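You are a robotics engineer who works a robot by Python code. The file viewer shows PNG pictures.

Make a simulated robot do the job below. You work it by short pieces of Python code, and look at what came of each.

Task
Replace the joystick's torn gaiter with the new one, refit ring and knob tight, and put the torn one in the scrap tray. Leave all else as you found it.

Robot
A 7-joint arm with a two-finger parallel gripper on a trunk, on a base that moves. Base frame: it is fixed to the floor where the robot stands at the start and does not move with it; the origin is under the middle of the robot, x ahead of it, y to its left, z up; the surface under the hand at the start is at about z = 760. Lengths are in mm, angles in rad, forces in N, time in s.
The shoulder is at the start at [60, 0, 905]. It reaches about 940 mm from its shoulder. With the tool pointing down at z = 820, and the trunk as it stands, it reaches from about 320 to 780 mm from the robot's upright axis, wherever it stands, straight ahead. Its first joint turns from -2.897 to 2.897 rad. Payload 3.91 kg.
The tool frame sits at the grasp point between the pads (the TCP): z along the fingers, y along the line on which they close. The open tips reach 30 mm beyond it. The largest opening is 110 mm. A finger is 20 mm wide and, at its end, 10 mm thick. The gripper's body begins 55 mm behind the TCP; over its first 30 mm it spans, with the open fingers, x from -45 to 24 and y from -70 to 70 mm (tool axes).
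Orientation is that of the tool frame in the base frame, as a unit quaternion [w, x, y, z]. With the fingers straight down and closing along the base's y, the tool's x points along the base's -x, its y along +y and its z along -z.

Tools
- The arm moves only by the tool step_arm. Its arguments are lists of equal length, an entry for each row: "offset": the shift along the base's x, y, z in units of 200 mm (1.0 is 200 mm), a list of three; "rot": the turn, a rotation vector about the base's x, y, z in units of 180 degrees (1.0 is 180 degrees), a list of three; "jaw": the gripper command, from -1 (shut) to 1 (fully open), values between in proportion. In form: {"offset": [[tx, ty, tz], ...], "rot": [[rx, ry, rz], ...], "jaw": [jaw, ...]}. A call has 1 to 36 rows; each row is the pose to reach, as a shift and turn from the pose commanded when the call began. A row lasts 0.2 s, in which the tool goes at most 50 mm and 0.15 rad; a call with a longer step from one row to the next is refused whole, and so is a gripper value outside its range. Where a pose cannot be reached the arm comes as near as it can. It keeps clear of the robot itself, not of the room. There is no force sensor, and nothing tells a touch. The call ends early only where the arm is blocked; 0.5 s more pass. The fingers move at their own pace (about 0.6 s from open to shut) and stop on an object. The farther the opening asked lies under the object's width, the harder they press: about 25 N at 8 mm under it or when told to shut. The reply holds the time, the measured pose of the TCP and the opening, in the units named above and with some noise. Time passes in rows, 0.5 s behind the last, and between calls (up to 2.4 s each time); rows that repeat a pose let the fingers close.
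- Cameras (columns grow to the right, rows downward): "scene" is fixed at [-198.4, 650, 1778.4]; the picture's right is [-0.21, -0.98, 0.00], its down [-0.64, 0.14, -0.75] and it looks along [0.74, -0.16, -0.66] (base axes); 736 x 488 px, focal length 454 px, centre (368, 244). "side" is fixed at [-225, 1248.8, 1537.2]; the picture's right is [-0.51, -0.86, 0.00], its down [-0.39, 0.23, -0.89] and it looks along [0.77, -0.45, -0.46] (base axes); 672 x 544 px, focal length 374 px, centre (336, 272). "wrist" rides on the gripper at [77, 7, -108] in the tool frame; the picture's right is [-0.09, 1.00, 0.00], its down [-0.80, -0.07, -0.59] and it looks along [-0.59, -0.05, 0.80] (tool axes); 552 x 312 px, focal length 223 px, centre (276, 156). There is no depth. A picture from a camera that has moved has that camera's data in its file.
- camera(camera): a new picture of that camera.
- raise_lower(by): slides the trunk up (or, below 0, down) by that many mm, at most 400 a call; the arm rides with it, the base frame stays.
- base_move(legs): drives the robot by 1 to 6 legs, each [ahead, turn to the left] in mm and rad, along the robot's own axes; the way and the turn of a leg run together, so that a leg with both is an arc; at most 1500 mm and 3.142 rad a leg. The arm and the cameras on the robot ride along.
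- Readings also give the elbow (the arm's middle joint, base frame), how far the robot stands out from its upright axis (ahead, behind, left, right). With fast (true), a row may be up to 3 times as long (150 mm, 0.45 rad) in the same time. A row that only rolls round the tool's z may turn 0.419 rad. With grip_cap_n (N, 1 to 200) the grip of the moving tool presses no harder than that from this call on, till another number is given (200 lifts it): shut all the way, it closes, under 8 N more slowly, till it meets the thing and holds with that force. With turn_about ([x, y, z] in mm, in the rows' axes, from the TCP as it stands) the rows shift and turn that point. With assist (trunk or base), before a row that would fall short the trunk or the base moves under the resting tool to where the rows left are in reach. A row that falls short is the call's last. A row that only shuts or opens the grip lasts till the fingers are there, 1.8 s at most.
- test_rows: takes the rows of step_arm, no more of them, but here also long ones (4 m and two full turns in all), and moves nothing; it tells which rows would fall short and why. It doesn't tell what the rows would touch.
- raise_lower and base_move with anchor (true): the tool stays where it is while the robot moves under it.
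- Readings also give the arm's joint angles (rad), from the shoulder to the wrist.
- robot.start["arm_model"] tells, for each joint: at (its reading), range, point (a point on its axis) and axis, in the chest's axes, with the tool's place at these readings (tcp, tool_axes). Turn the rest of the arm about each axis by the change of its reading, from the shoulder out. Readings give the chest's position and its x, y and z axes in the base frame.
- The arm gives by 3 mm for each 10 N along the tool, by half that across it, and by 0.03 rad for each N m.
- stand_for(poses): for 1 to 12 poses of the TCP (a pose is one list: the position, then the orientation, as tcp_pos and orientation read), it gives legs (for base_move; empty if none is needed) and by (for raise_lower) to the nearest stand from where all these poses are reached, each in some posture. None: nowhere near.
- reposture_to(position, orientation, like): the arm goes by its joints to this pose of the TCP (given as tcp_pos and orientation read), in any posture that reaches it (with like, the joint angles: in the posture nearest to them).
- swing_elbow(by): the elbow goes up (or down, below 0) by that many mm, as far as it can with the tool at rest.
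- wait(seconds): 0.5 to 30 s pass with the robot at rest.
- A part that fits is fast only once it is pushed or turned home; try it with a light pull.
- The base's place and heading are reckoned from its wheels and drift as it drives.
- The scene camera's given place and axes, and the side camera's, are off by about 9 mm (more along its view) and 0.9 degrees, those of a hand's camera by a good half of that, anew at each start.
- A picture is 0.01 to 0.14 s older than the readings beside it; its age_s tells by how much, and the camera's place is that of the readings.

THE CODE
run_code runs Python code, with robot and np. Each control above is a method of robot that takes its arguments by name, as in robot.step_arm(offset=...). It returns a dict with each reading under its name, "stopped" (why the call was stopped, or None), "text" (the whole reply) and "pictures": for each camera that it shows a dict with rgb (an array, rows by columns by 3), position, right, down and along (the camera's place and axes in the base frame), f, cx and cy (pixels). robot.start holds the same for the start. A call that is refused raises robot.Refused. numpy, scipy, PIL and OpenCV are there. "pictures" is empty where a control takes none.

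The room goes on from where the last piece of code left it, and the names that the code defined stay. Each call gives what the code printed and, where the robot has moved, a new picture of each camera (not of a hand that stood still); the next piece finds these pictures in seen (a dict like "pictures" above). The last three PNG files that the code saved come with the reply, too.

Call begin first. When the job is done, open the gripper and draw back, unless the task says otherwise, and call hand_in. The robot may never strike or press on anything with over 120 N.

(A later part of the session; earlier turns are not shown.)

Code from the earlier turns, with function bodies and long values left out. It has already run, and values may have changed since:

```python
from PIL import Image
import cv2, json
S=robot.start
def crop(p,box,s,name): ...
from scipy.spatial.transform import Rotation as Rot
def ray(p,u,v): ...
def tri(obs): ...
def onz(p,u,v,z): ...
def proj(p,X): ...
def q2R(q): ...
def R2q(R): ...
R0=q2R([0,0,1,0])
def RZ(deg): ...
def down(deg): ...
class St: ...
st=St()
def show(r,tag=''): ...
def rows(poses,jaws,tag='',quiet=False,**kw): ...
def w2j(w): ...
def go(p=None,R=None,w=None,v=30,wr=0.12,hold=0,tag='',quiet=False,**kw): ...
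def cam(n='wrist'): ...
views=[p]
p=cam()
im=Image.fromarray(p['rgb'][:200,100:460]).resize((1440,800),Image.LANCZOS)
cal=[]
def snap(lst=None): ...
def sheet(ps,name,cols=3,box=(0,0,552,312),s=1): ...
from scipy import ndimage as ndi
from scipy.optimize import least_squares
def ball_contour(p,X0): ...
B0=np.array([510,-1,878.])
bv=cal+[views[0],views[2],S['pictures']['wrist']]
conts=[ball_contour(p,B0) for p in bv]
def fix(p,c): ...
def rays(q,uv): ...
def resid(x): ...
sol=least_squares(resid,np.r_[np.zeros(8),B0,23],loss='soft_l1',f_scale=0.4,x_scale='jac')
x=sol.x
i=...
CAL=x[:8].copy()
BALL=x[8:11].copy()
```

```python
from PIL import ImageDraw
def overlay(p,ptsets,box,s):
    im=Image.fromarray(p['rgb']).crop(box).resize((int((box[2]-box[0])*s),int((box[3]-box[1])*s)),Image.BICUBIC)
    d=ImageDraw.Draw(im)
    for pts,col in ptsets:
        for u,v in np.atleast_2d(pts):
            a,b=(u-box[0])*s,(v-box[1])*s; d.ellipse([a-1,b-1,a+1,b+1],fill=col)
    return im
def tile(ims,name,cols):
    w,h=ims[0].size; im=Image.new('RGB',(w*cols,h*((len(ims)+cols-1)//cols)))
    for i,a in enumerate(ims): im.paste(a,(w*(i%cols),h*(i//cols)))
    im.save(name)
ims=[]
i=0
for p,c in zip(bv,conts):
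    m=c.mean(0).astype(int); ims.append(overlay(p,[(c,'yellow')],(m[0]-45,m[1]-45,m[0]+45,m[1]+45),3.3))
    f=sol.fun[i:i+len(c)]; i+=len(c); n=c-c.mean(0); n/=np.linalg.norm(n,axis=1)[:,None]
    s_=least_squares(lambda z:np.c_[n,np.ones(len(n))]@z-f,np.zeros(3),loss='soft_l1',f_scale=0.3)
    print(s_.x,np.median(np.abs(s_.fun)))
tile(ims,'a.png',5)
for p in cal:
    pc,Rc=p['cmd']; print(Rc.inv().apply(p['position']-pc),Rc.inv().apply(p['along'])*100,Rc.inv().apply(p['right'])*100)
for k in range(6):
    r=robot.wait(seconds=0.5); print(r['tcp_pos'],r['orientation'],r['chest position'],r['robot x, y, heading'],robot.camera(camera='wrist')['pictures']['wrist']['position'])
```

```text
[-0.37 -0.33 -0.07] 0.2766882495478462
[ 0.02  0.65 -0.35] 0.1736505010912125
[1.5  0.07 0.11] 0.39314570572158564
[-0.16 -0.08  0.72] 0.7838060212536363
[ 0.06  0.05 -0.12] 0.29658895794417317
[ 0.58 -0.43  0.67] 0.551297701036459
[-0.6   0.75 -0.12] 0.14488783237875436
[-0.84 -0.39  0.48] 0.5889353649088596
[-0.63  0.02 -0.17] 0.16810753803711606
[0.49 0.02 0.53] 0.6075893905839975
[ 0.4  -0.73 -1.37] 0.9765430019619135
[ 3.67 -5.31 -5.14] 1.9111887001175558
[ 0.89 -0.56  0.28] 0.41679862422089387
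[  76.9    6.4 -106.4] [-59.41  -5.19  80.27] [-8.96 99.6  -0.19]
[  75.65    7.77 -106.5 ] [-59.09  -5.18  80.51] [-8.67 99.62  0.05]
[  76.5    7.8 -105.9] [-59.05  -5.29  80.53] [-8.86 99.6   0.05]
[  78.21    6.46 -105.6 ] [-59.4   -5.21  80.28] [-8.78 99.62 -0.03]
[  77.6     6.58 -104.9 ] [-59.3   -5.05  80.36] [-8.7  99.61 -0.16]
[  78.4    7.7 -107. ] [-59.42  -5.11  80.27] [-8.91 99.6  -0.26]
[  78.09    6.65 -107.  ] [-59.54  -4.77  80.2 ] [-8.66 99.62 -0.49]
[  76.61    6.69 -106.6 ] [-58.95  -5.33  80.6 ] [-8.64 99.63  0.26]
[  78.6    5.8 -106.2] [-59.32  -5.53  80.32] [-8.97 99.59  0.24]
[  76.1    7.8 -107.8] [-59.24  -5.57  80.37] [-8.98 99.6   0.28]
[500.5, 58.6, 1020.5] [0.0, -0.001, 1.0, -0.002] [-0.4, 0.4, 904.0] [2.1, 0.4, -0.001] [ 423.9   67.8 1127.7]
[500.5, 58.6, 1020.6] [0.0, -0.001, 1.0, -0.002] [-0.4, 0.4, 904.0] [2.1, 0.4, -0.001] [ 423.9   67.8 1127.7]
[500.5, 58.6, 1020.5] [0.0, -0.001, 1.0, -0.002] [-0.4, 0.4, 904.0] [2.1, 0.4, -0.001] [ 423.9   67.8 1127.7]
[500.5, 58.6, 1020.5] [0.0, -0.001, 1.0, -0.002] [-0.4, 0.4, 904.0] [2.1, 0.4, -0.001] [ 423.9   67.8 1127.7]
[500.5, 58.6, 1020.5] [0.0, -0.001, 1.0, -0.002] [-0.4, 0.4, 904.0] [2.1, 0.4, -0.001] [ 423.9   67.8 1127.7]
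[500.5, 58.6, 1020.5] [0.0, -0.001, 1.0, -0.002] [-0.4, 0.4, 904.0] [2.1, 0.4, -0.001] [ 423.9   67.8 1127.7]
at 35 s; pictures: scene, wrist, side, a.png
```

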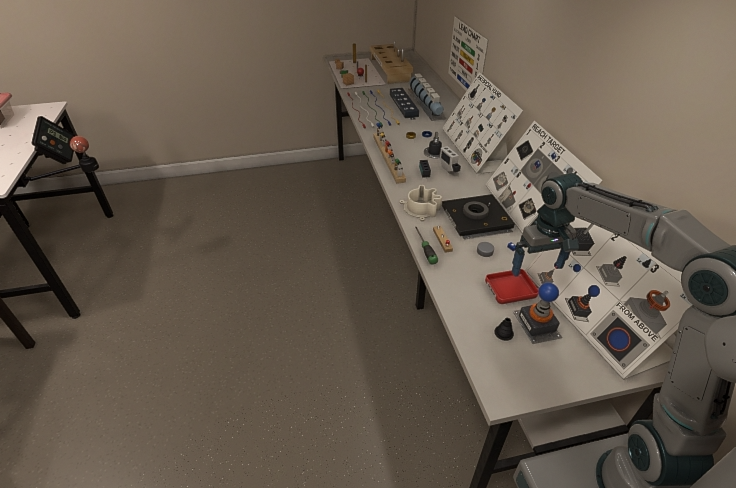

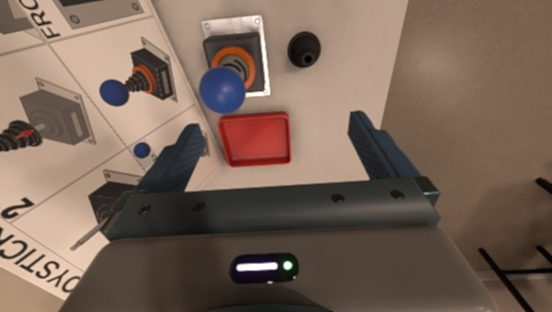

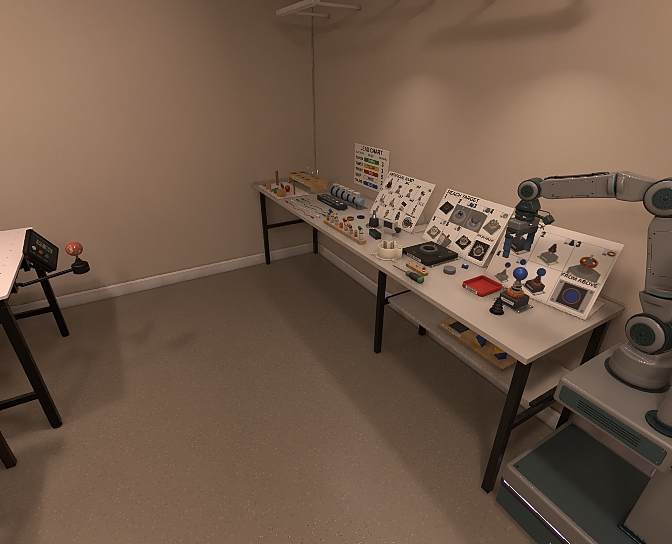

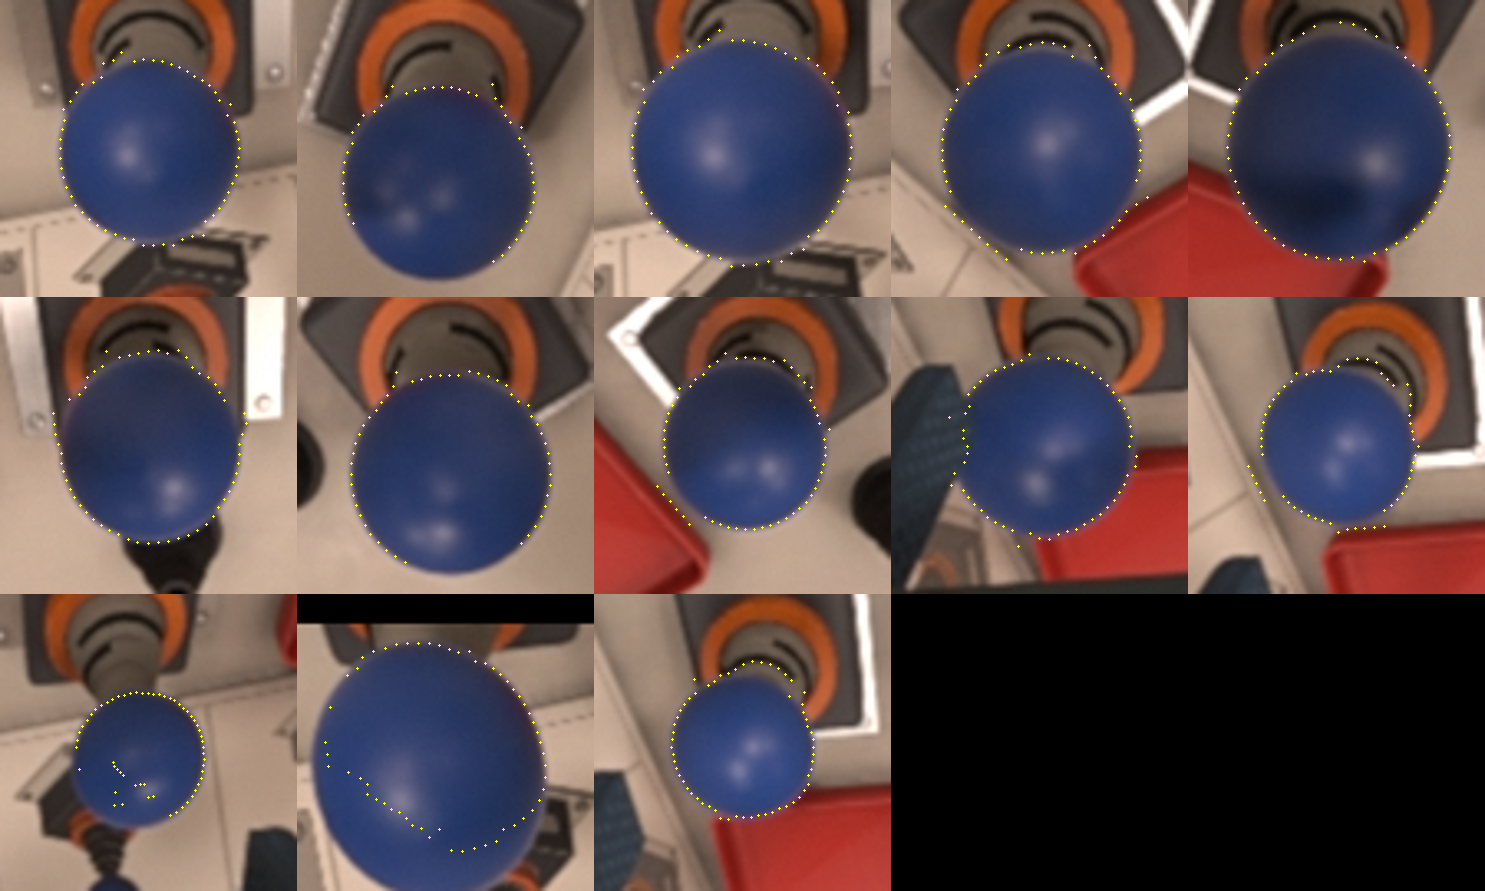

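```python
def projq(q,X):
    X=np.atleast_2d(np.asarray(X,float)); d=X-q['position']; z=d@q['along']; xu=(d@q['right'])/z; yu=(d@q['down'])/z
    x,y=xu.copy(),yu.copy()
    for _ in range(8):
        s=1+q.get('k1',0)*(x*x+y*y); x,y=xu/s,yu/s
    return np.c_[q['cx']+q['f']*x,q['cy']+q['f']*y]
def sph_outline(q,C,R,n=72):
    w=C-q['position'];D=np.linalg.norm(w);w=w/D
    a=np.cross(w,q['right']);a/=np.linalg.norm(a);b=np.cross(w,a);t=np.linspace(0,2*np.pi,n,endpoint=False)
    s=R/D
    return projq(q,q['position']+w*np.sqrt(1-s*s)*100+100*s*(np.outer(np.cos(t),a)+np.outer(np.sin(t),b)))
def samp(ch,u,v): return ndi.map_coordinates(ch,[v-0.5,u-0.5],order=1,mode='nearest')
def ball_contour2(p,pred,span=4):
    im=p['rgb'].astype(float); ch=im[...,2]-im[...,0]; c=pred.mean(0); pts=[]
    for P_ in pred:
        n=(P_-c)/np.linalg.norm(P_-c); t=np.arange(-span,span,0.1)
        if not(4<P_[1]<300): continue
        pr=samp(ch,P_[0]+t*n[0],P_[1]+t*n[1])
        g=-ndi.gaussian_filter1d(pr,5,order=1,mode='nearest'); i=np.argmax(g)
        if 8<i<len(t)-9 and pr[0]>10 and pr[-1]<0 and g[i]>1.0: pts.append(P_+t[i]*n)
    return np.array(pts)
conts=[ball_contour2(p,sph_outline(fix(p,CAL),BALL,x[11])) for p in bv]
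sol=least_squares(resid,x,loss='soft_l1',f_scale=0.4,x_scale='jac')
x=sol.x; print(x[:3],np.degrees(x[3:6]),x[6:8]*100,x[8:]); 
i=0
for c in conts:
    print(len(c),np.round(np.median(np.abs(sol.fun[i:i+len(c)])),2),end=' | '); i+=len(c)
CAL=x[:8].copy(); BALL=x[8:11].copy()
def onzq(q,u,v,z):
    d=rays(q,[u,v])[0]; return q['position']+d*(z-q['position'][2])/d[2]
def triq(obs):
    A=np.zeros((3,3));b=np.zeros(3)
    for q,u,v in obs:
        d=rays(q,[u,v])[0];M=np.eye(3)-np.outer(d,d);A+=M;b+=M@q['position']
    X=np.linalg.solve(A,b)
    return X,np.array([np.linalg.norm(projq(q,X)[0]-[u,v]) for q,u,v in obs])
# screws from sheet coords
def sh(i,a,b): return (i,100+(a-504*(i%3))/1.4,(b-280*(i//3))/1.4)
scr={'pp':[sh(0,294,70),sh(1,729,28),sh(2,1302,53),sh(3,303,394),sh(5,1210,412),sh(6,180,642),sh(8,1246,735),sh(9,231,967)],
'pm':[sh(0,294,144),sh(1,804,68),sh(2,1301,139),sh(4,691,414),sh(5,1199,336),sh(6,248,587),sh(7,668,649)],
'mp':[sh(0,184,80),sh(2,1175,64),sh(3,240,290),sh(4,818,339),sh(5,1308,403),sh(7,785,650),sh(8,1238,636),sh(9,220,870)],
'mm':[sh(0,197,152),sh(3,173,346),sh(4,736,294),sh(5,1308,325),sh(7,747,584),sh(8,1154,644),sh(9,149,876)]}
print()
for k,v in scr.items(): print(k,triq([(fix(cal[i],CAL),u,w) for i,u,w in v]))
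```

```text
[ 0.45  1.51 -6.77] [-0.12  0.31 -0.26] [-4.78 -0.22] [501.08   0.35 894.04  25.55]
72 0.45 | 71 0.34 | 68 1.08 | 72 0.36 | 64 0.38 | 66 0.79 | 71 0.43 | 60 0.57 | 61 0.48 | 72 0.2 | 72 0.18 | 71 0.17 | 72 0.32 | 
pp (array([554.53,  38.2 , 756.86]), array([0.69, 1.58, 0.86, 1.37, 2.76, 1.39, 3.48, 1.05]))
pm (array([555.63, -38.25, 756.11]), array([0.89, 1.46, 1.32, 1.43, 0.84, 1.11, 1.96]))
mp (array([446.98,  37.42, 755.64]), array([1.25, 2.82, 0.62, 0.9 , 0.36, 1.82, 1.24, 0.04]))
mm (array([447.29, -39.81, 757.91]), array([2.37, 1.57, 2.12, 1.88, 0.96, 3.74, 1.04]))
at 35 s; pictures: none, as the robot has not moved
```

```python
keys=list(scr)
def resid2(x,sf=0.0005,sk=0.05):
    out=[];nb=len(bv)
    dv=x[24:].reshape(nb,6)
    qs=[]
    for k,p in enumerate(bv):
        c=x[:8].copy(); c[:6]+=dv[k]; qs.append(fix(p,c))
    for q,c in zip(qs,conts):
        d=rays(q,c); w=x[8:11]-q['position']; D=np.linalg.norm(w)
        out.append((np.arccos(np.clip(d@w/D,-1,1))-np.arcsin(x[11]/D))*q['f']/0.8)
    for j,k in enumerate(keys):
        for i,u,v in scr[k]: out.append((projq(qs[i],x[12+3*j:15+3*j])[0]-[u,v])/0.5)
    out.append(x[:3]/4); out.append(x[3:6]/0.008); out.append(x[6:8]/np.array([sf,sk]))
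    out.append((dv[:,:3]/0.4).ravel()); out.append((dv[:,3:]/0.002).ravel())
    return np.concatenate(out)
x0=np.r_[np.zeros(8),BALL,25,554,38,760,555,-38,760,447,37,760,447,-39,760,np.zeros(6*len(bv))]
for sf,sk in [(0.0005,0.0005),(0.0005,0.05),(0.05,0.05)]:
    s2=least_squares(resid2,x0,loss='soft_l1',x_scale='jac',args=(sf,sk)); y=s2.x
    print(sf,sk,'cost',s2.cost,y[:3],np.degrees(y[3:6]),y[6:8]*100,y[8:12]);print(y[12:24].reshape(4,3)); dv=y[24:].reshape(-1,6); print(dv[:,:3].std(0),np.degrees(dv[:,3:]).std(0))
```

```text
0.0005 0.0005 cost 121.25932972104405 [ -1.29   1.19 -13.44] [-0.01  0.64  0.24] [-0.01 -0.01] [500.98   0.43 893.54  25.29]
[[553.02  37.18 762.91]
 [553.27 -36.77 762.78]
 [449.17  37.71 761.72]
 [448.94 -36.67 762.65]]
[0.38 0.18 0.31] [0.1  0.12 0.04]
0.0005 0.05 cost 118.42443742680999 [ -1.29   2.67 -13.85] [0.21 0.64 0.23] [-0.01 -2.13] [500.98   0.45 895.04  25.15]
[[552.47  36.82 764.67]
 [552.79 -36.36 764.64]
 [449.66  37.34 763.76]
 [449.46 -36.13 765.13]]
[0.37 0.15 0.27] [0.09 0.14 0.04]
0.05 0.05 cost 113.0669689824041 [ -1.22   1.27 -10.17] [-0.21  0.64  0.26] [-3.08 -0.82] [501.     0.32 894.07  25.53]
[[553.93  37.64 760.07]
 [554.26 -37.71 760.2 ]
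 [448.15  38.18 759.49]
 [447.89 -37.36 760.9 ]]
[0.36 0.14 0.25] [0.08 0.1  0.04]
at 35 s; pictures: none, as the robot has not moved
```

```python
s2=least_squares(resid2,x0,loss='soft_l1',x_scale='jac',args=(0.0005,0.0005)); y=s2.x
CAL=y[:8].copy(); CAL[6:]=0; BALL=y[8:11].copy(); AX=BALL[:2].copy()
def RX(d): return Rot.from_euler('x',d,degrees=True)
def RY(d): return Rot.from_euler('y',d,degrees=True)
go([501,90,1000],RX(-60)*down(-90))
go([501,65,895],v=20)
low=[]; p=snap(low); print(p['position'])
crop(p,(160,0,400,200),5,'a.png')
```

```text
t 39.1 tcp [500.8, 89.3, 999.7] err [-0.2 -0.7 -0.3] rerr(deg) [ 0.31  0.1  -0.15] w 109.9 j [-0.31  0.44  0.31  1.65 -0.92  1.81  2.35]  
 t 40.7 tcp [498.0, 63.2, 894.3] err [-3.  -1.8 -0.7] rerr(deg) [-0.02  0.21 -0.12] w 109.9 j [-0.27  0.55  0.3   1.81 -0.95  1.62  2.53]  
[506.1 194.8 884.1]
at 41 s; pictures: scene, wrist, side, a.png
```

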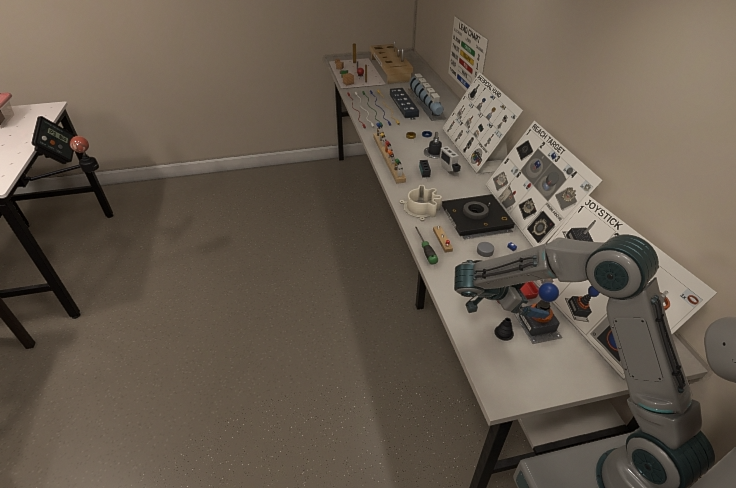

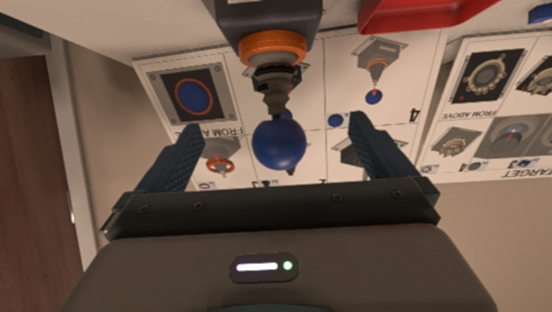

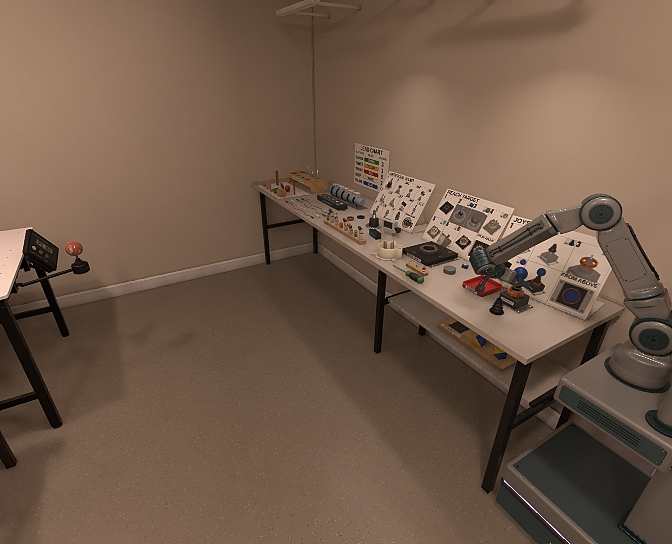

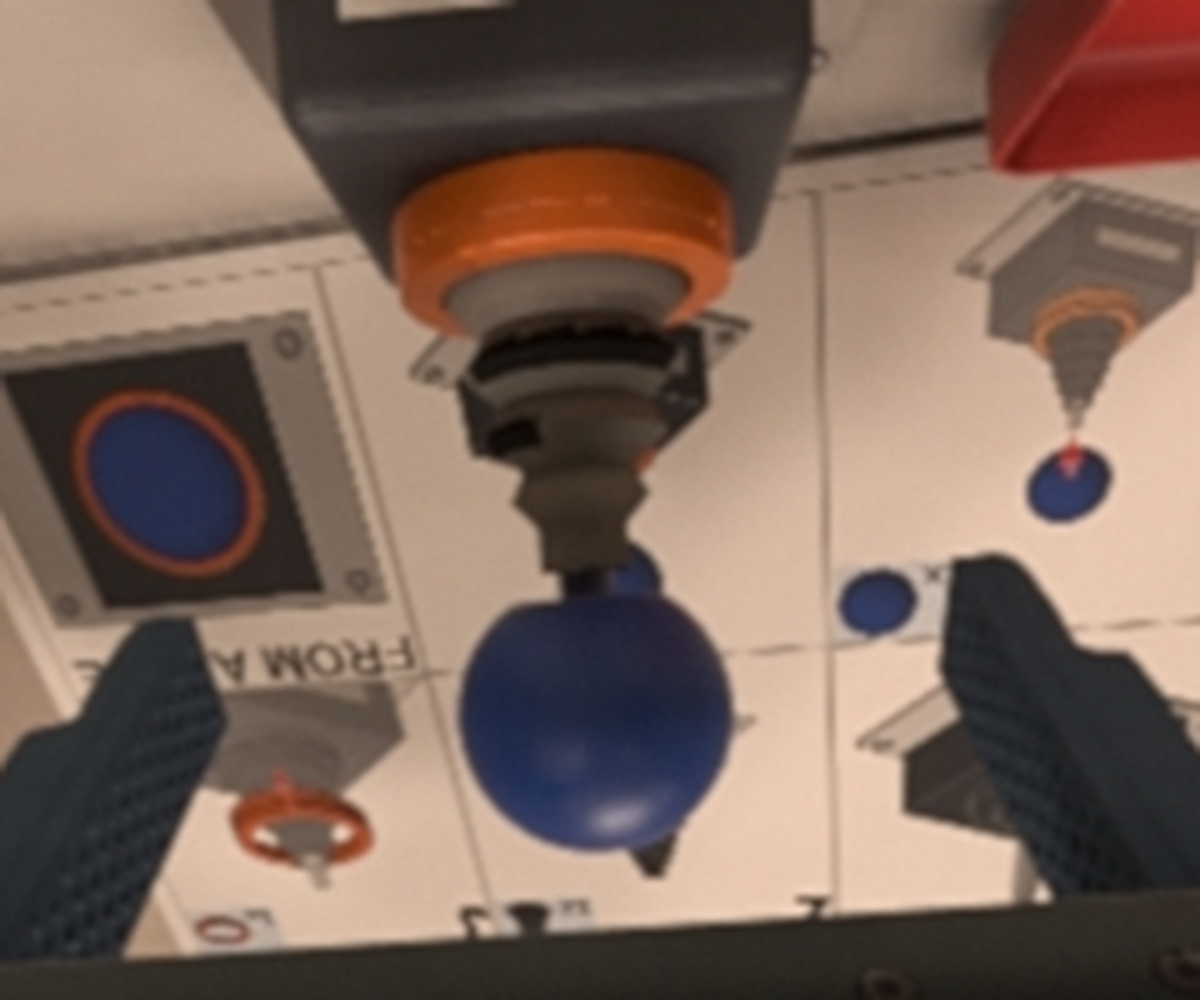

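```python
def rect(p,C,zr=(790,925),hw=50,s=7,c=None,grid=True):
    q=fix(p,CAL) if c is None else fix(p,c)
    n=np.r_[np.array(C[:2])-q['position'][:2],0]; n/=np.linalg.norm(n); e=np.cross(n,[0,0,1])
    a=np.arange(-hw,hw,1/s); z=np.arange(zr[1],zr[0],-1/s)
    A,Z=np.meshgrid(a,z); X=np.r_[C[:2],0]+A.reshape(-1,1)*e+Z.reshape(-1,1)*np.array([0,0,1])
    uv=projq(q,X).reshape(A.shape+(2,)).astype(np.float32)-0.5
    im=Image.fromarray(cv2.remap(p['rgb'],uv[...,0],uv[...,1],cv2.INTER_CUBIC)); d=ImageDraw.Draw(im)
    if grid:
        for zz in range(int(np.ceil(zr[0]/10)*10),int(zr[1]),10):
            yy=(zr[1]-zz)*s; d.line([0,yy,25,yy],fill='lime'); d.text((27,yy-5),str(zz),fill='lime')
            for aa in range(-hw//10*10+10,hw,10): d.ellipse([(aa+hw)*s-1,yy-1,(aa+hw)*s+1,yy+1],fill='yellow' if aa==0 else 'lime')
    return im
def circ(C,r,z,n=90):
    t=np.linspace(0,2*np.pi,n,endpoint=False); return np.c_[C[0]+r*np.cos(t),C[1]+r*np.sin(t),np.full(n,z)]
rect(low[0],AX).save('a.png')
q=fix(low[0],CAL)
print(q['position'])
for nm,(u,v) in dict(ring_bot_front=(560,148),ring_top_front=(565,225)).items():
    d=rays(q,[160+u/5,v/5])[0]
    for rr in (30,31,32): print(nm,rr,q['position']+d*(AX[1]+rr-q['position'][1])/d[1])
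overlay(low[0],[(sph_outline(q,BALL,25.3),'yellow'),(projq(q,circ(AX,31,800)),'lime'),(projq(q,circ(AX,31,812)),'cyan')],(200,0,360,180),6).save('b.png')
```

```text
[505.41 208.33 883.72]
ring_bot_front 30 [502.72  30.43 807.31]
ring_bot_front 31 [502.73  31.43 807.74]
ring_bot_front 32 [502.75  32.43 808.17]
ring_top_front 30 [502.6   30.43 818.43]
ring_top_front 31 [502.62  31.43 818.79]
ring_top_front 32 [502.64  32.43 819.16]
at 41 s; pictures: a.png, b.png
```

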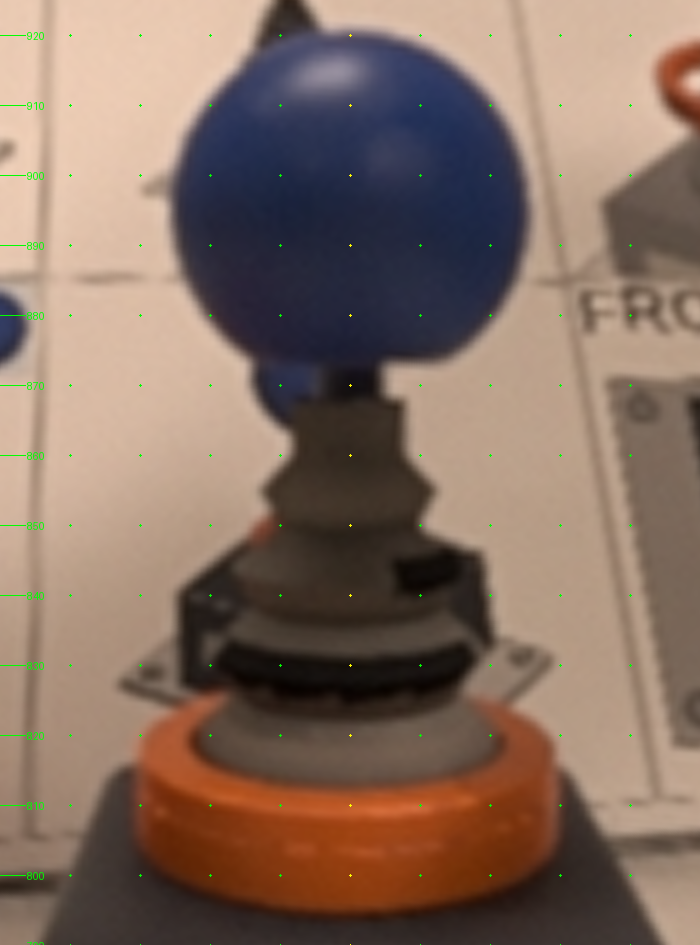

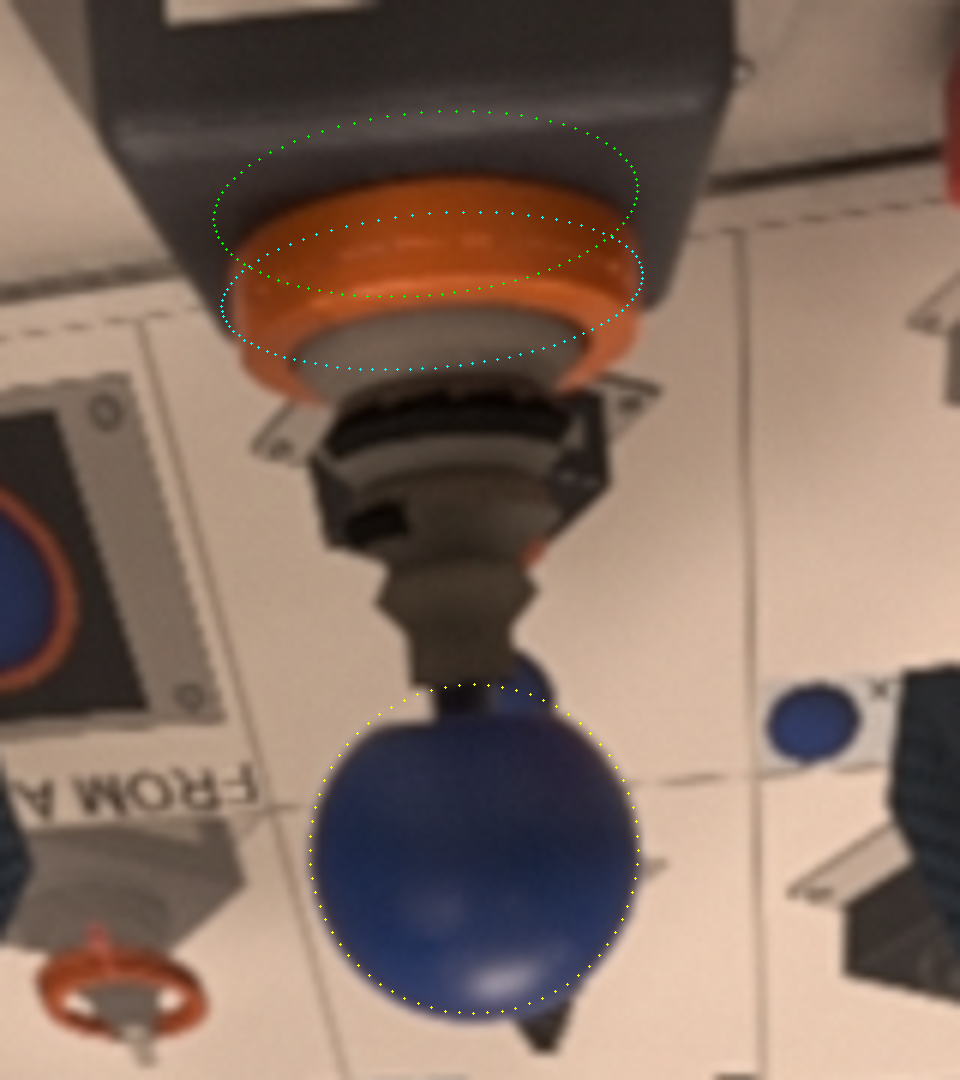

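```python
bv.append(low[0]); conts.append(ball_contour2(low[0],sph_outline(fix(low[0],CAL),BALL,25.3)))
x0=np.r_[y,np.zeros(6)]
s2=least_squares(resid2,x0,loss='soft_l1',x_scale='jac',args=(0.0005,0.0005)); y=s2.x
print(y[:3],np.degrees(y[3:6]),y[8:12]);print(y[12:24].reshape(4,3)); print(y[-6:])
CAL=y[:8].copy(); CAL[6:]=0; BALL=y[8:11].copy(); AX=BALL[:2].copy()
q0,q1,q2=[fix(v,CAL) for v in views[:3]]
b1=onzq(q0,201.5,97,762); b2=onzq(q0,421,58,762); print('bottom',b1,b2)
# grid crossing in two views
g1=triq([(q1,460-437/4,200-595/4),(q2,460-574/4,200-294/4),(q0,867/2.5,360/2.5)]); print(g1)
g2=triq([(q1,460-828/4,200-533/4),(q2,460-935/4,200-243/4),(q0,693/2.5,382/2.5)]); print(g2)
n=np.cross(b2-b1,g1[0]-b1); n/=np.linalg.norm(n); 
if n[1]<0:n=-n
print(n,(g2[0]-b1)@n)
for z in (780,810,840,893,930,1000): print(z,'horizontal distance axis-board',((np.r_[AX,z]-b1)@n)/np.hypot(n[0],n[1]))
BN,BP=n,b1
go([501,90,1000])
go([501,0.4,960],down(-155))
print(st.last['text'])
```

```text
[ -1.33   2.12 -14.07] [-0.    0.65  0.23] [500.99   0.51 895.3   25.19]
[[552.82  37.14 765.16]
 [553.08 -36.53 765.01]
 [449.37  37.64 763.98]
 [449.15 -36.46 764.89]]
[-0.06 -0.2  -0.03  0.   -0.   -0.  ]
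bottom [ 287.42 -128.21  762.  ] [717.77 -79.28 762.  ]
(array([ 570.81, -144.93,  891.36]), array([1.94, 1.03, 1.63]))
(array([ 439.17, -175.33,  883.42]), array([0.89, 0.57, 0.61]))
[-0.11  0.93  0.35] -17.146509780658153
780 horizontal distance axis-board 110.53324095538575
810 horizontal distance axis-board 121.81081474709025
840 horizontal distance axis-board 133.08838853879476
893 horizontal distance axis-board 153.01210223747273
930 horizontal distance axis-board 166.9211099139083
1000 horizontal distance axis-board 193.23544876121883
 t 42.5 tcp [500.3, 89.0, 998.7] err [-0.7 -1.  -1.3] rerr(deg) [0.27 0.22 0.06] w 109.9 j [-0.29  0.44  0.34  1.65 -0.93  1.81  2.35]  
 t 45.6 tcp [501.3, -0.4, 958.6] err [ 0.3 -0.8 -1.4] rerr(deg) [ 0.02 -0.11 -0.29] w 109.9 j [ 0.14  0.18  0.16  1.81 -0.03  1.15  2.74]  
clock: 45.6
tcp_pos: [501.3, -0.4, 958.6]
orientation: [0.0, 0.977, 0.214, 0.001]
grip_width: 109.9
joint angles: [0.145, 0.183, 0.164, 1.81, -0.033, 1.15, 2.74]
elbow: [167.4, -10.2, 1268.7]
joints allow a turn about the tool's z of: [0.175, -6.283]
trunk travel left (down, up): [-350.0, 260.0]
robot x, y, heading: [2.1, 0.4, -0.001]
stands out: [600.0, 250.0, 258.0, 258.0]
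chest position: [-0.4, 0.5, 903.8]
chest axes: [[1.0, -0.0001, 0.0], [0.0001, 1.0, -0.0003], [0.0, 0.0003, 1.0]]
at 46 s; pictures: scene, wrist, side
```

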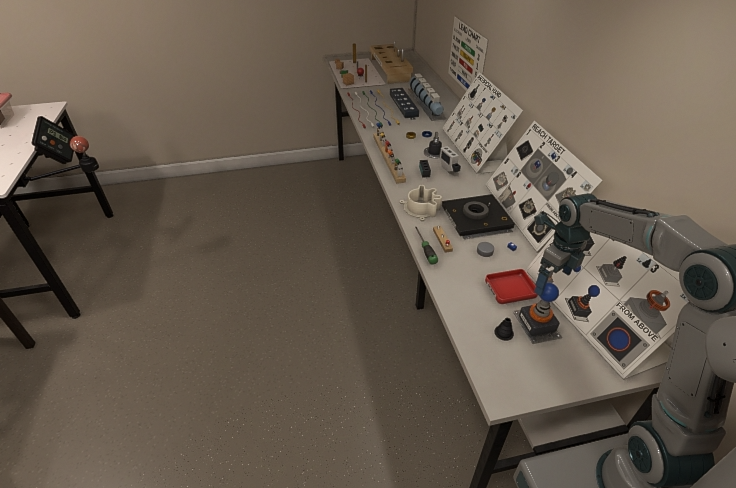

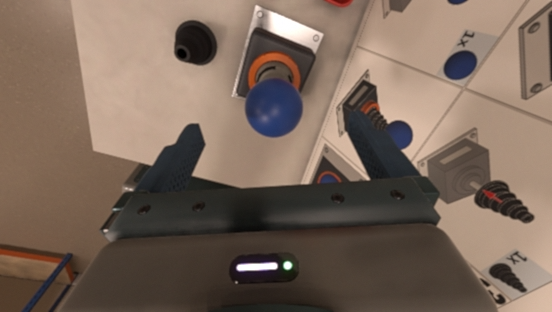

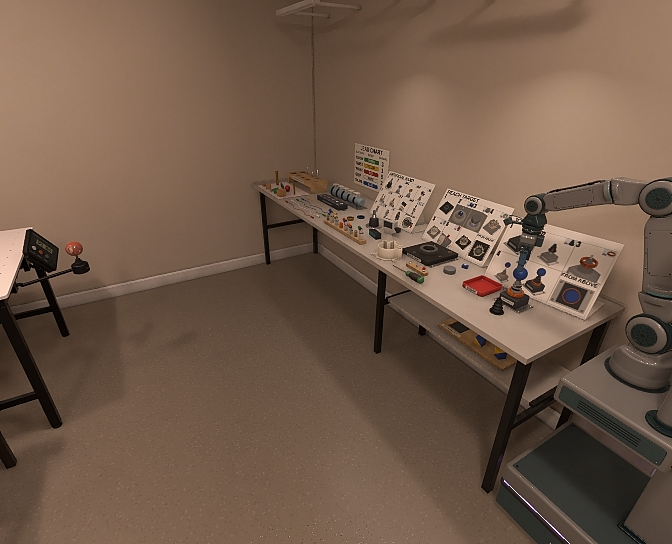

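```python
def meas():
    r=robot.wait(seconds=0.5); st.last=r; return np.array(r['tcp_pos']),q2R(r['orientation']),r['grip_width']
def exact(p,R=None,n=2,tol=0.35,**kw):
    p=np.array(p,float); R=st.R if R is None else R
    go(p,R,quiet=True,hold=1,**kw)
    for i in range(n):
        m=np.array(st.last['tcp_pos']); e=p-m; er=R*q2R(st.last['orientation']).inv()
        if np.linalg.norm(e)<tol: break
        if np.linalg.norm(e)>5: print('big err',e); break
        go(st.p+e,st.R,quiet=True,hold=1)
    print('exact',p,'->',st.last['tcp_pos'],'cmd-off',st.p-p,'rerr',np.degrees((q2R(st.last['orientation'])*R.inv()).as_rotvec()),'w',st.last['grip_width'])
def yaw_of(R):
    return np.degrees((R*R0.inv()).as_rotvec()[2])
go([501,0.5,925],w=80)
exact([501,0.5,895],v=15)
go(w=56,hold=2)
pa=snap()
go(w=0,hold=1)
pb=snap()
tile([overlay(p,[],(160,20,400,200),3) for p in (pa,pb)],'a.png',2)
```

```text
t 46.4 tcp [497.9, 3.1, 923.0] err [-3.1  2.6 -2. ] rerr(deg) [-0.    0.   -0.29] w 80.0 j [ 0.14  0.21  0.16  1.88 -0.04  1.05  2.75]  
exact [501.    0.5 895. ] -> [499.5, 1.2, 895.8] cmd-off [0.  0.  1.1] rerr [ 0.02 -0.11 -0.29] w 80.0
 t 49.5 tcp [500.6, 0.0, 893.7] err [-0.4 -0.5 -2.4] rerr(deg) [ 0.02 -0.11 -0.29] w 56.1 j [ 0.13  0.24  0.15  1.92 -0.05  0.98  2.75]  
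 t 51.0 tcp [500.7, 0.0, 893.7] err [-0.3 -0.5 -2.4] rerr(deg) [ 0.02 -0.11 -0.29] w 50.5 j [ 0.13  0.24  0.15  1.92 -0.04  0.98  2.75]
at 52 s; pictures: scene, wrist, side, a.png
```

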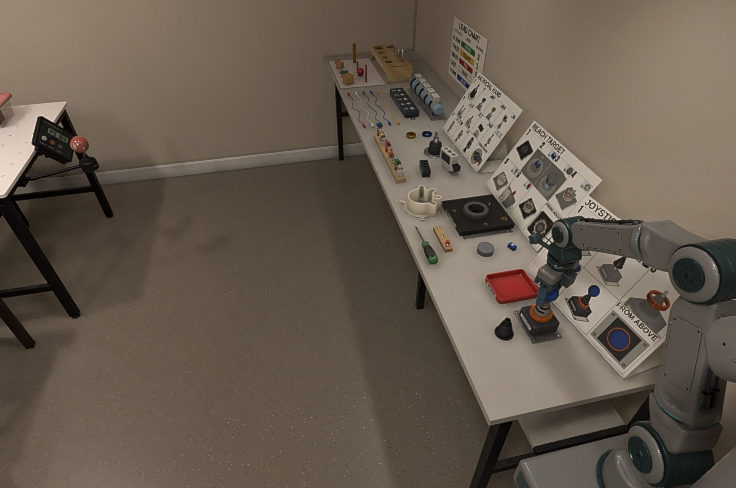

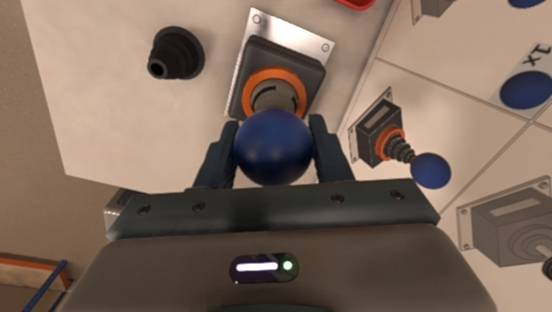

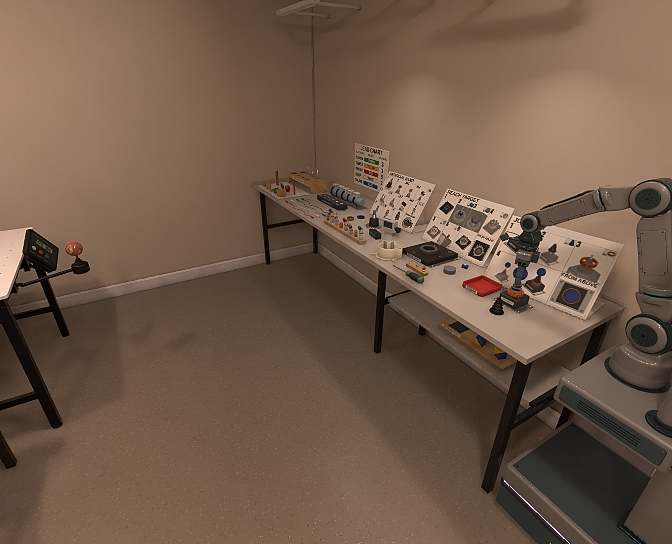

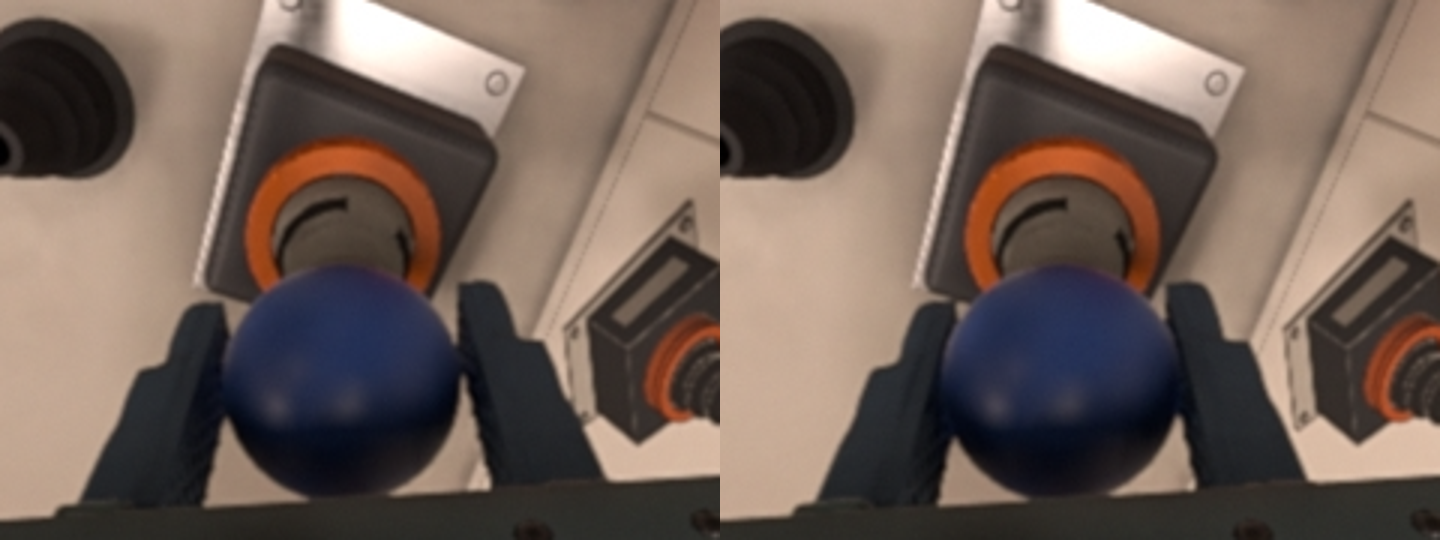

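```python
def camR(p):
    Rc=np.stack([p['right'],p['down'],p['along']],1); U,_,Vt=np.linalg.svd(Rc); return Rot.from_matrix(U@Vt)
MR=Rot.from_quat(np.array([(p['cmd'][1].inv()*camR(p)).as_quat() for p in cal])).mean()
Mp=np.mean([p['cmd'][1].inv().apply(p['position']-p['cmd'][0]) for p in cal],0); print(Mp,MR.as_matrix().T)
for p in (pa,pb,low[0]): print(p['position'],p['cmd'][1].inv().apply(p['position']-p['cmd'][0]),np.degrees((camR(p)*MR.inv()*p['cmd'][1].inv()).as_rotvec()))
def fromcmd(p,pos=True,rot=True):
    q=dict(p); pc,Rc=p['cmd']
    if pos: q['position']=pc+Rc.apply(Mp)
    if rot: q['right'],q['down'],q['along']=(Rc*MR).as_matrix().T
    return q
bv_all,conts_all=bv,conts
for mode in ['given','cmdpos','cmdrot','cmd']:
    bv=[p if mode=='given' else fromcmd(p,mode in('cmd','cmdpos'),mode in('cmd','cmdrot')) for p in cal]+[low[0]]; conts=conts_all[:10]+[conts_all[-1]]
    s3=least_squares(resid2,np.r_[y[:24],np.zeros(66)],loss='soft_l1',x_scale='jac',args=(0.0005,0.0005)); z=s3.x
    dv=z[24:].reshape(-1,6); print(mode,s3.cost,z[:3],np.degrees(z[3:6]),z[8:12],dv[:,:3].std(0),np.degrees(dv[:,3:]).std(0))
bv,conts=bv_all,conts_all
```

```text
[  77.27    6.97 -106.39] [[-0.09  1.   -0.  ]
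 [-0.8  -0.07 -0.6 ]
 [-0.59 -0.05  0.8 ]]
[ 573.1   26.  1003.3] [  76.12    7.36 -107.2 ] [-0.17 -0.15 -0.21]
[ 573.1   25.9 1003.3] [  76.08    7.45 -107.2 ] [-0.15 -0.14 -0.23]
[506.1 194.8 884.1] [  74.34    5.1  -106.96] [0.17 0.15 0.08]
given 112.36991439390867 [ -0.72   2.53 -16.08] [-0.09  0.46  0.48] [500.94   0.39 895.94  25.39] [0.4  0.17 0.24] [0.07 0.1  0.04]
cmdpos 107.82934706079163 [ -0.69   0.99 -12.64] [-0.37  0.43  0.48] [501.09   1.12 895.95  24.94] [0.24 0.33 0.18] [0.09 0.07 0.05]
cmdrot 115.71243074442883 [ -0.47   3.   -16.89] [-0.04  0.37  0.65] [500.93   0.41 896.11  25.48] [0.52 0.18 0.29] [0.09 0.14 0.04]
cmd 108.58279348639144 [ -0.48   1.47 -13.78] [-0.32  0.38  0.57] [501.17   1.19 896.15  25.06] [0.3  0.28 0.21] [0.06 0.1  0.06]
at 52 s; pictures: none, as the robot has not moved
```

```python
st.yaw=-155.
def turn(to,dz=0,wr=0.14,quiet=False,hold=0):
    y0=st.yaw; p0=st.p.copy(); n=int(max(1,np.ceil(abs(np.radians(to-y0))/wr)))
    ps=[(p0+np.array([0,0,dz*(i+1)/n]),down(y0+(to-y0)*(i+1)/n)) for i in range(n)]
    k=max(1,min(34,int(2.9/(abs(np.radians(to-y0))/n+1e-9))))
    for i in range(0,n,k):
        ch=ps[i:i+k]
        if i+k>=n: ch=ch+[ch[-1]]*hold
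        r=rows(ch,[st.jaw]*len(ch),quiet=True)
        st.yaw=y0+(to-y0)*min(n,i+k)/n
        if r['stopped']: break
    if not quiet:
        e=np.degrees((q2R(r['orientation'])*st.R.inv()).as_rotvec())
        print('yaw %.0f cmdz %.1f'%(st.yaw,st.p[2]),'tcp',r['tcp_pos'],'dz %.1f'%(r['tcp_pos'][2]-st.p[2]),'rerr',e,'w',r['grip_width'],'j7',r['joint angles'][6])
    return r
log=[]
for t in (-150,-145,-135,-115,-85):
    turn(t,dz=(t-st.yaw)/360*2,wr=0.07); log.append(cam())
tile([overlay(p,[],(180,20,380,200),2.5) for p in [pb]+log],'a.png',3)
```

```text
yaw -150 cmdz 896.1 tcp [500.7, -0.1, 893.7] dz -2.4 rerr [ 0.03 -0.11 -0.57] w 50.5 j7 2.674
yaw -145 cmdz 896.2 tcp [500.8, -0.2, 893.7] dz -2.5 rerr [ 0.03 -0.11 -0.45] w 50.5 j7 2.587
yaw -135 cmdz 896.2 tcp [500.9, -0.4, 893.7] dz -2.5 rerr [-0.02 -0.26 -0.08] w 50.5 j7 2.41
yaw -115 cmdz 896.3 tcp [498.3, -1.0, 895.8] dz -0.5 rerr [ 0.03 -0.25 -0.  ] w 50.5 j7 2.082
yaw -85 cmdz 896.5 tcp [500.6, -1.5, 896.4] dz -0.1 rerr [ 0.01 -0.16 -0.06] w 50.5 j7 1.578
at 57 s; pictures: scene, wrist, side, a.png
```

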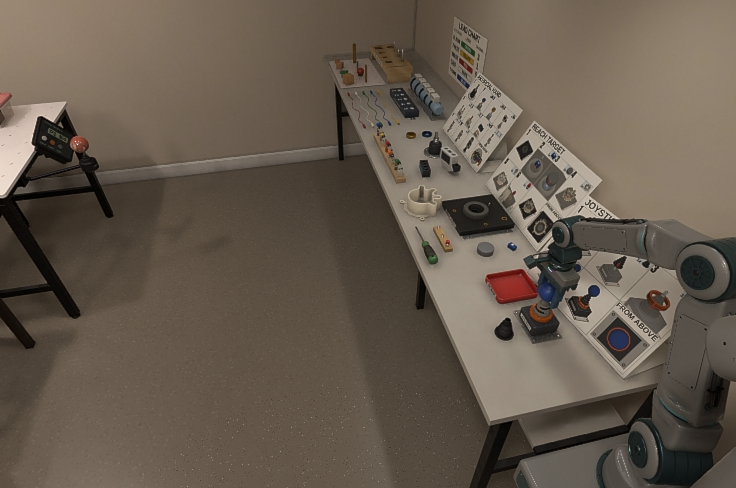

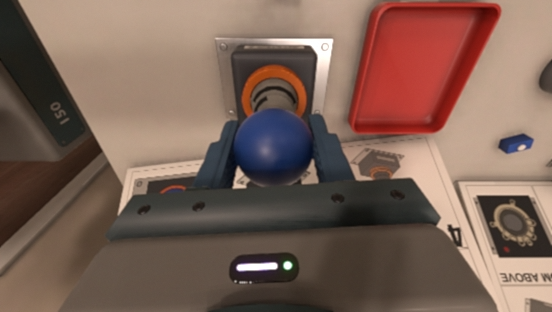

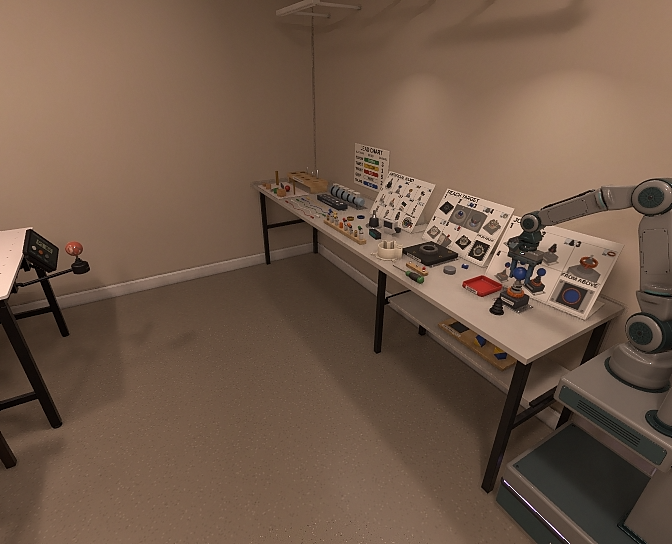

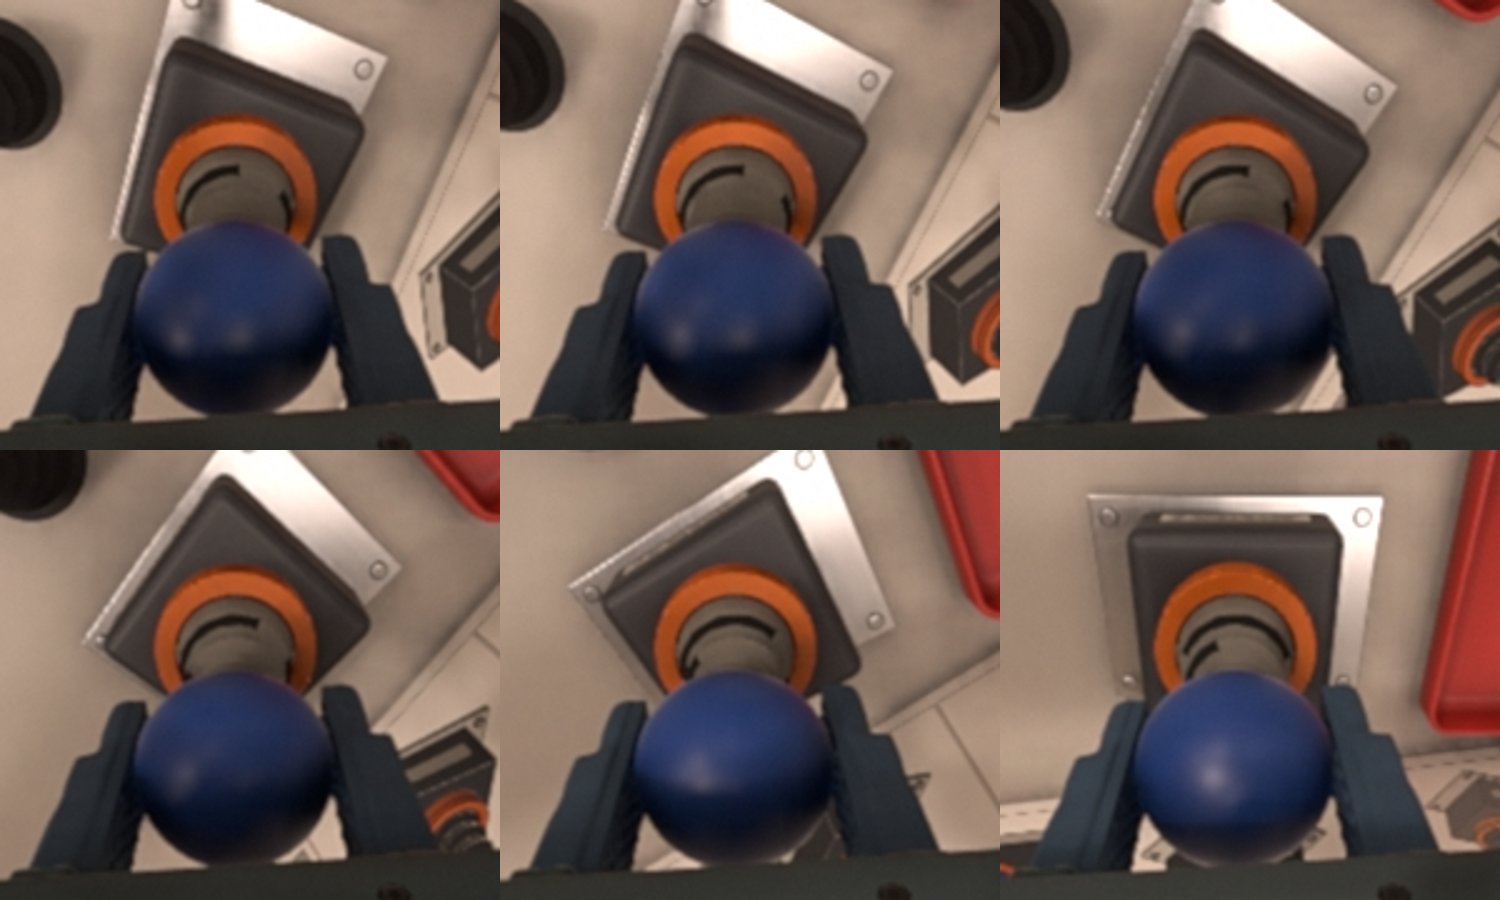

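```python
for t in (-45,-5,35,75,115,165):
    turn(t,dz=(t-st.yaw)/360*2); log.append(cam())
def pull(d=3,back=True):
    a=np.array(meas()[0]); pa_=cam(); p0=st.p.copy()
    go(p0+[0,0,d],v=1.5,quiet=True,hold=1); b=np.array(meas()[0]); pb_=cam()
    if back: go(p0,v=1.5,quiet=True,hold=1)
    c=np.array(meas()[0])
    print('pull',d,'moved',b-a,'cam',pb_['position']-pa_['position'],'back',c-a,'w',st.last['grip_width'])
    return pa_,pb_
u,v=pull(3)
tile([overlay(p,[],(180,20,380,200),2.5) for p in log[-4:]+[u,v]],'a.png',3)
```

```text
yaw -45 cmdz 896.7 tcp [501.1, -0.4, 897.1] dz 0.4 rerr [-0.04 -0.11  0.08] w 50.5 j7 0.927
yaw -5 cmdz 896.9 tcp [501.6, 0.1, 896.6] dz -0.3 rerr [ 0.23 -0.01  0.19] w 50.5 j7 0.26
yaw 35 cmdz 897.2 tcp [501.7, 1.7, 895.6] dz -1.6 rerr [0.22 0.07 0.17] w 50.5 j7 -0.394
yaw 75 cmdz 897.4 tcp [500.9, 0.9, 896.0] dz -1.4 rerr [0.25 0.05 0.05] w 50.5 j7 -1.025
yaw 115 cmdz 897.6 tcp [500.2, 0.9, 895.9] dz -1.7 rerr [0.22 0.13 0.07] w 50.5 j7 -1.635
yaw 165 cmdz 897.9 tcp [499.9, -0.7, 896.8] dz -1.1 rerr [-0.11  0.01  0.05] w 50.5 j7 -2.361
pull 3 moved [0. 0. 0.] cam [-0.2 -0.7 -1.8] back [0. 0. 0.] w 50.5
at 68 s; pictures: scene, wrist, side, a.png
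```

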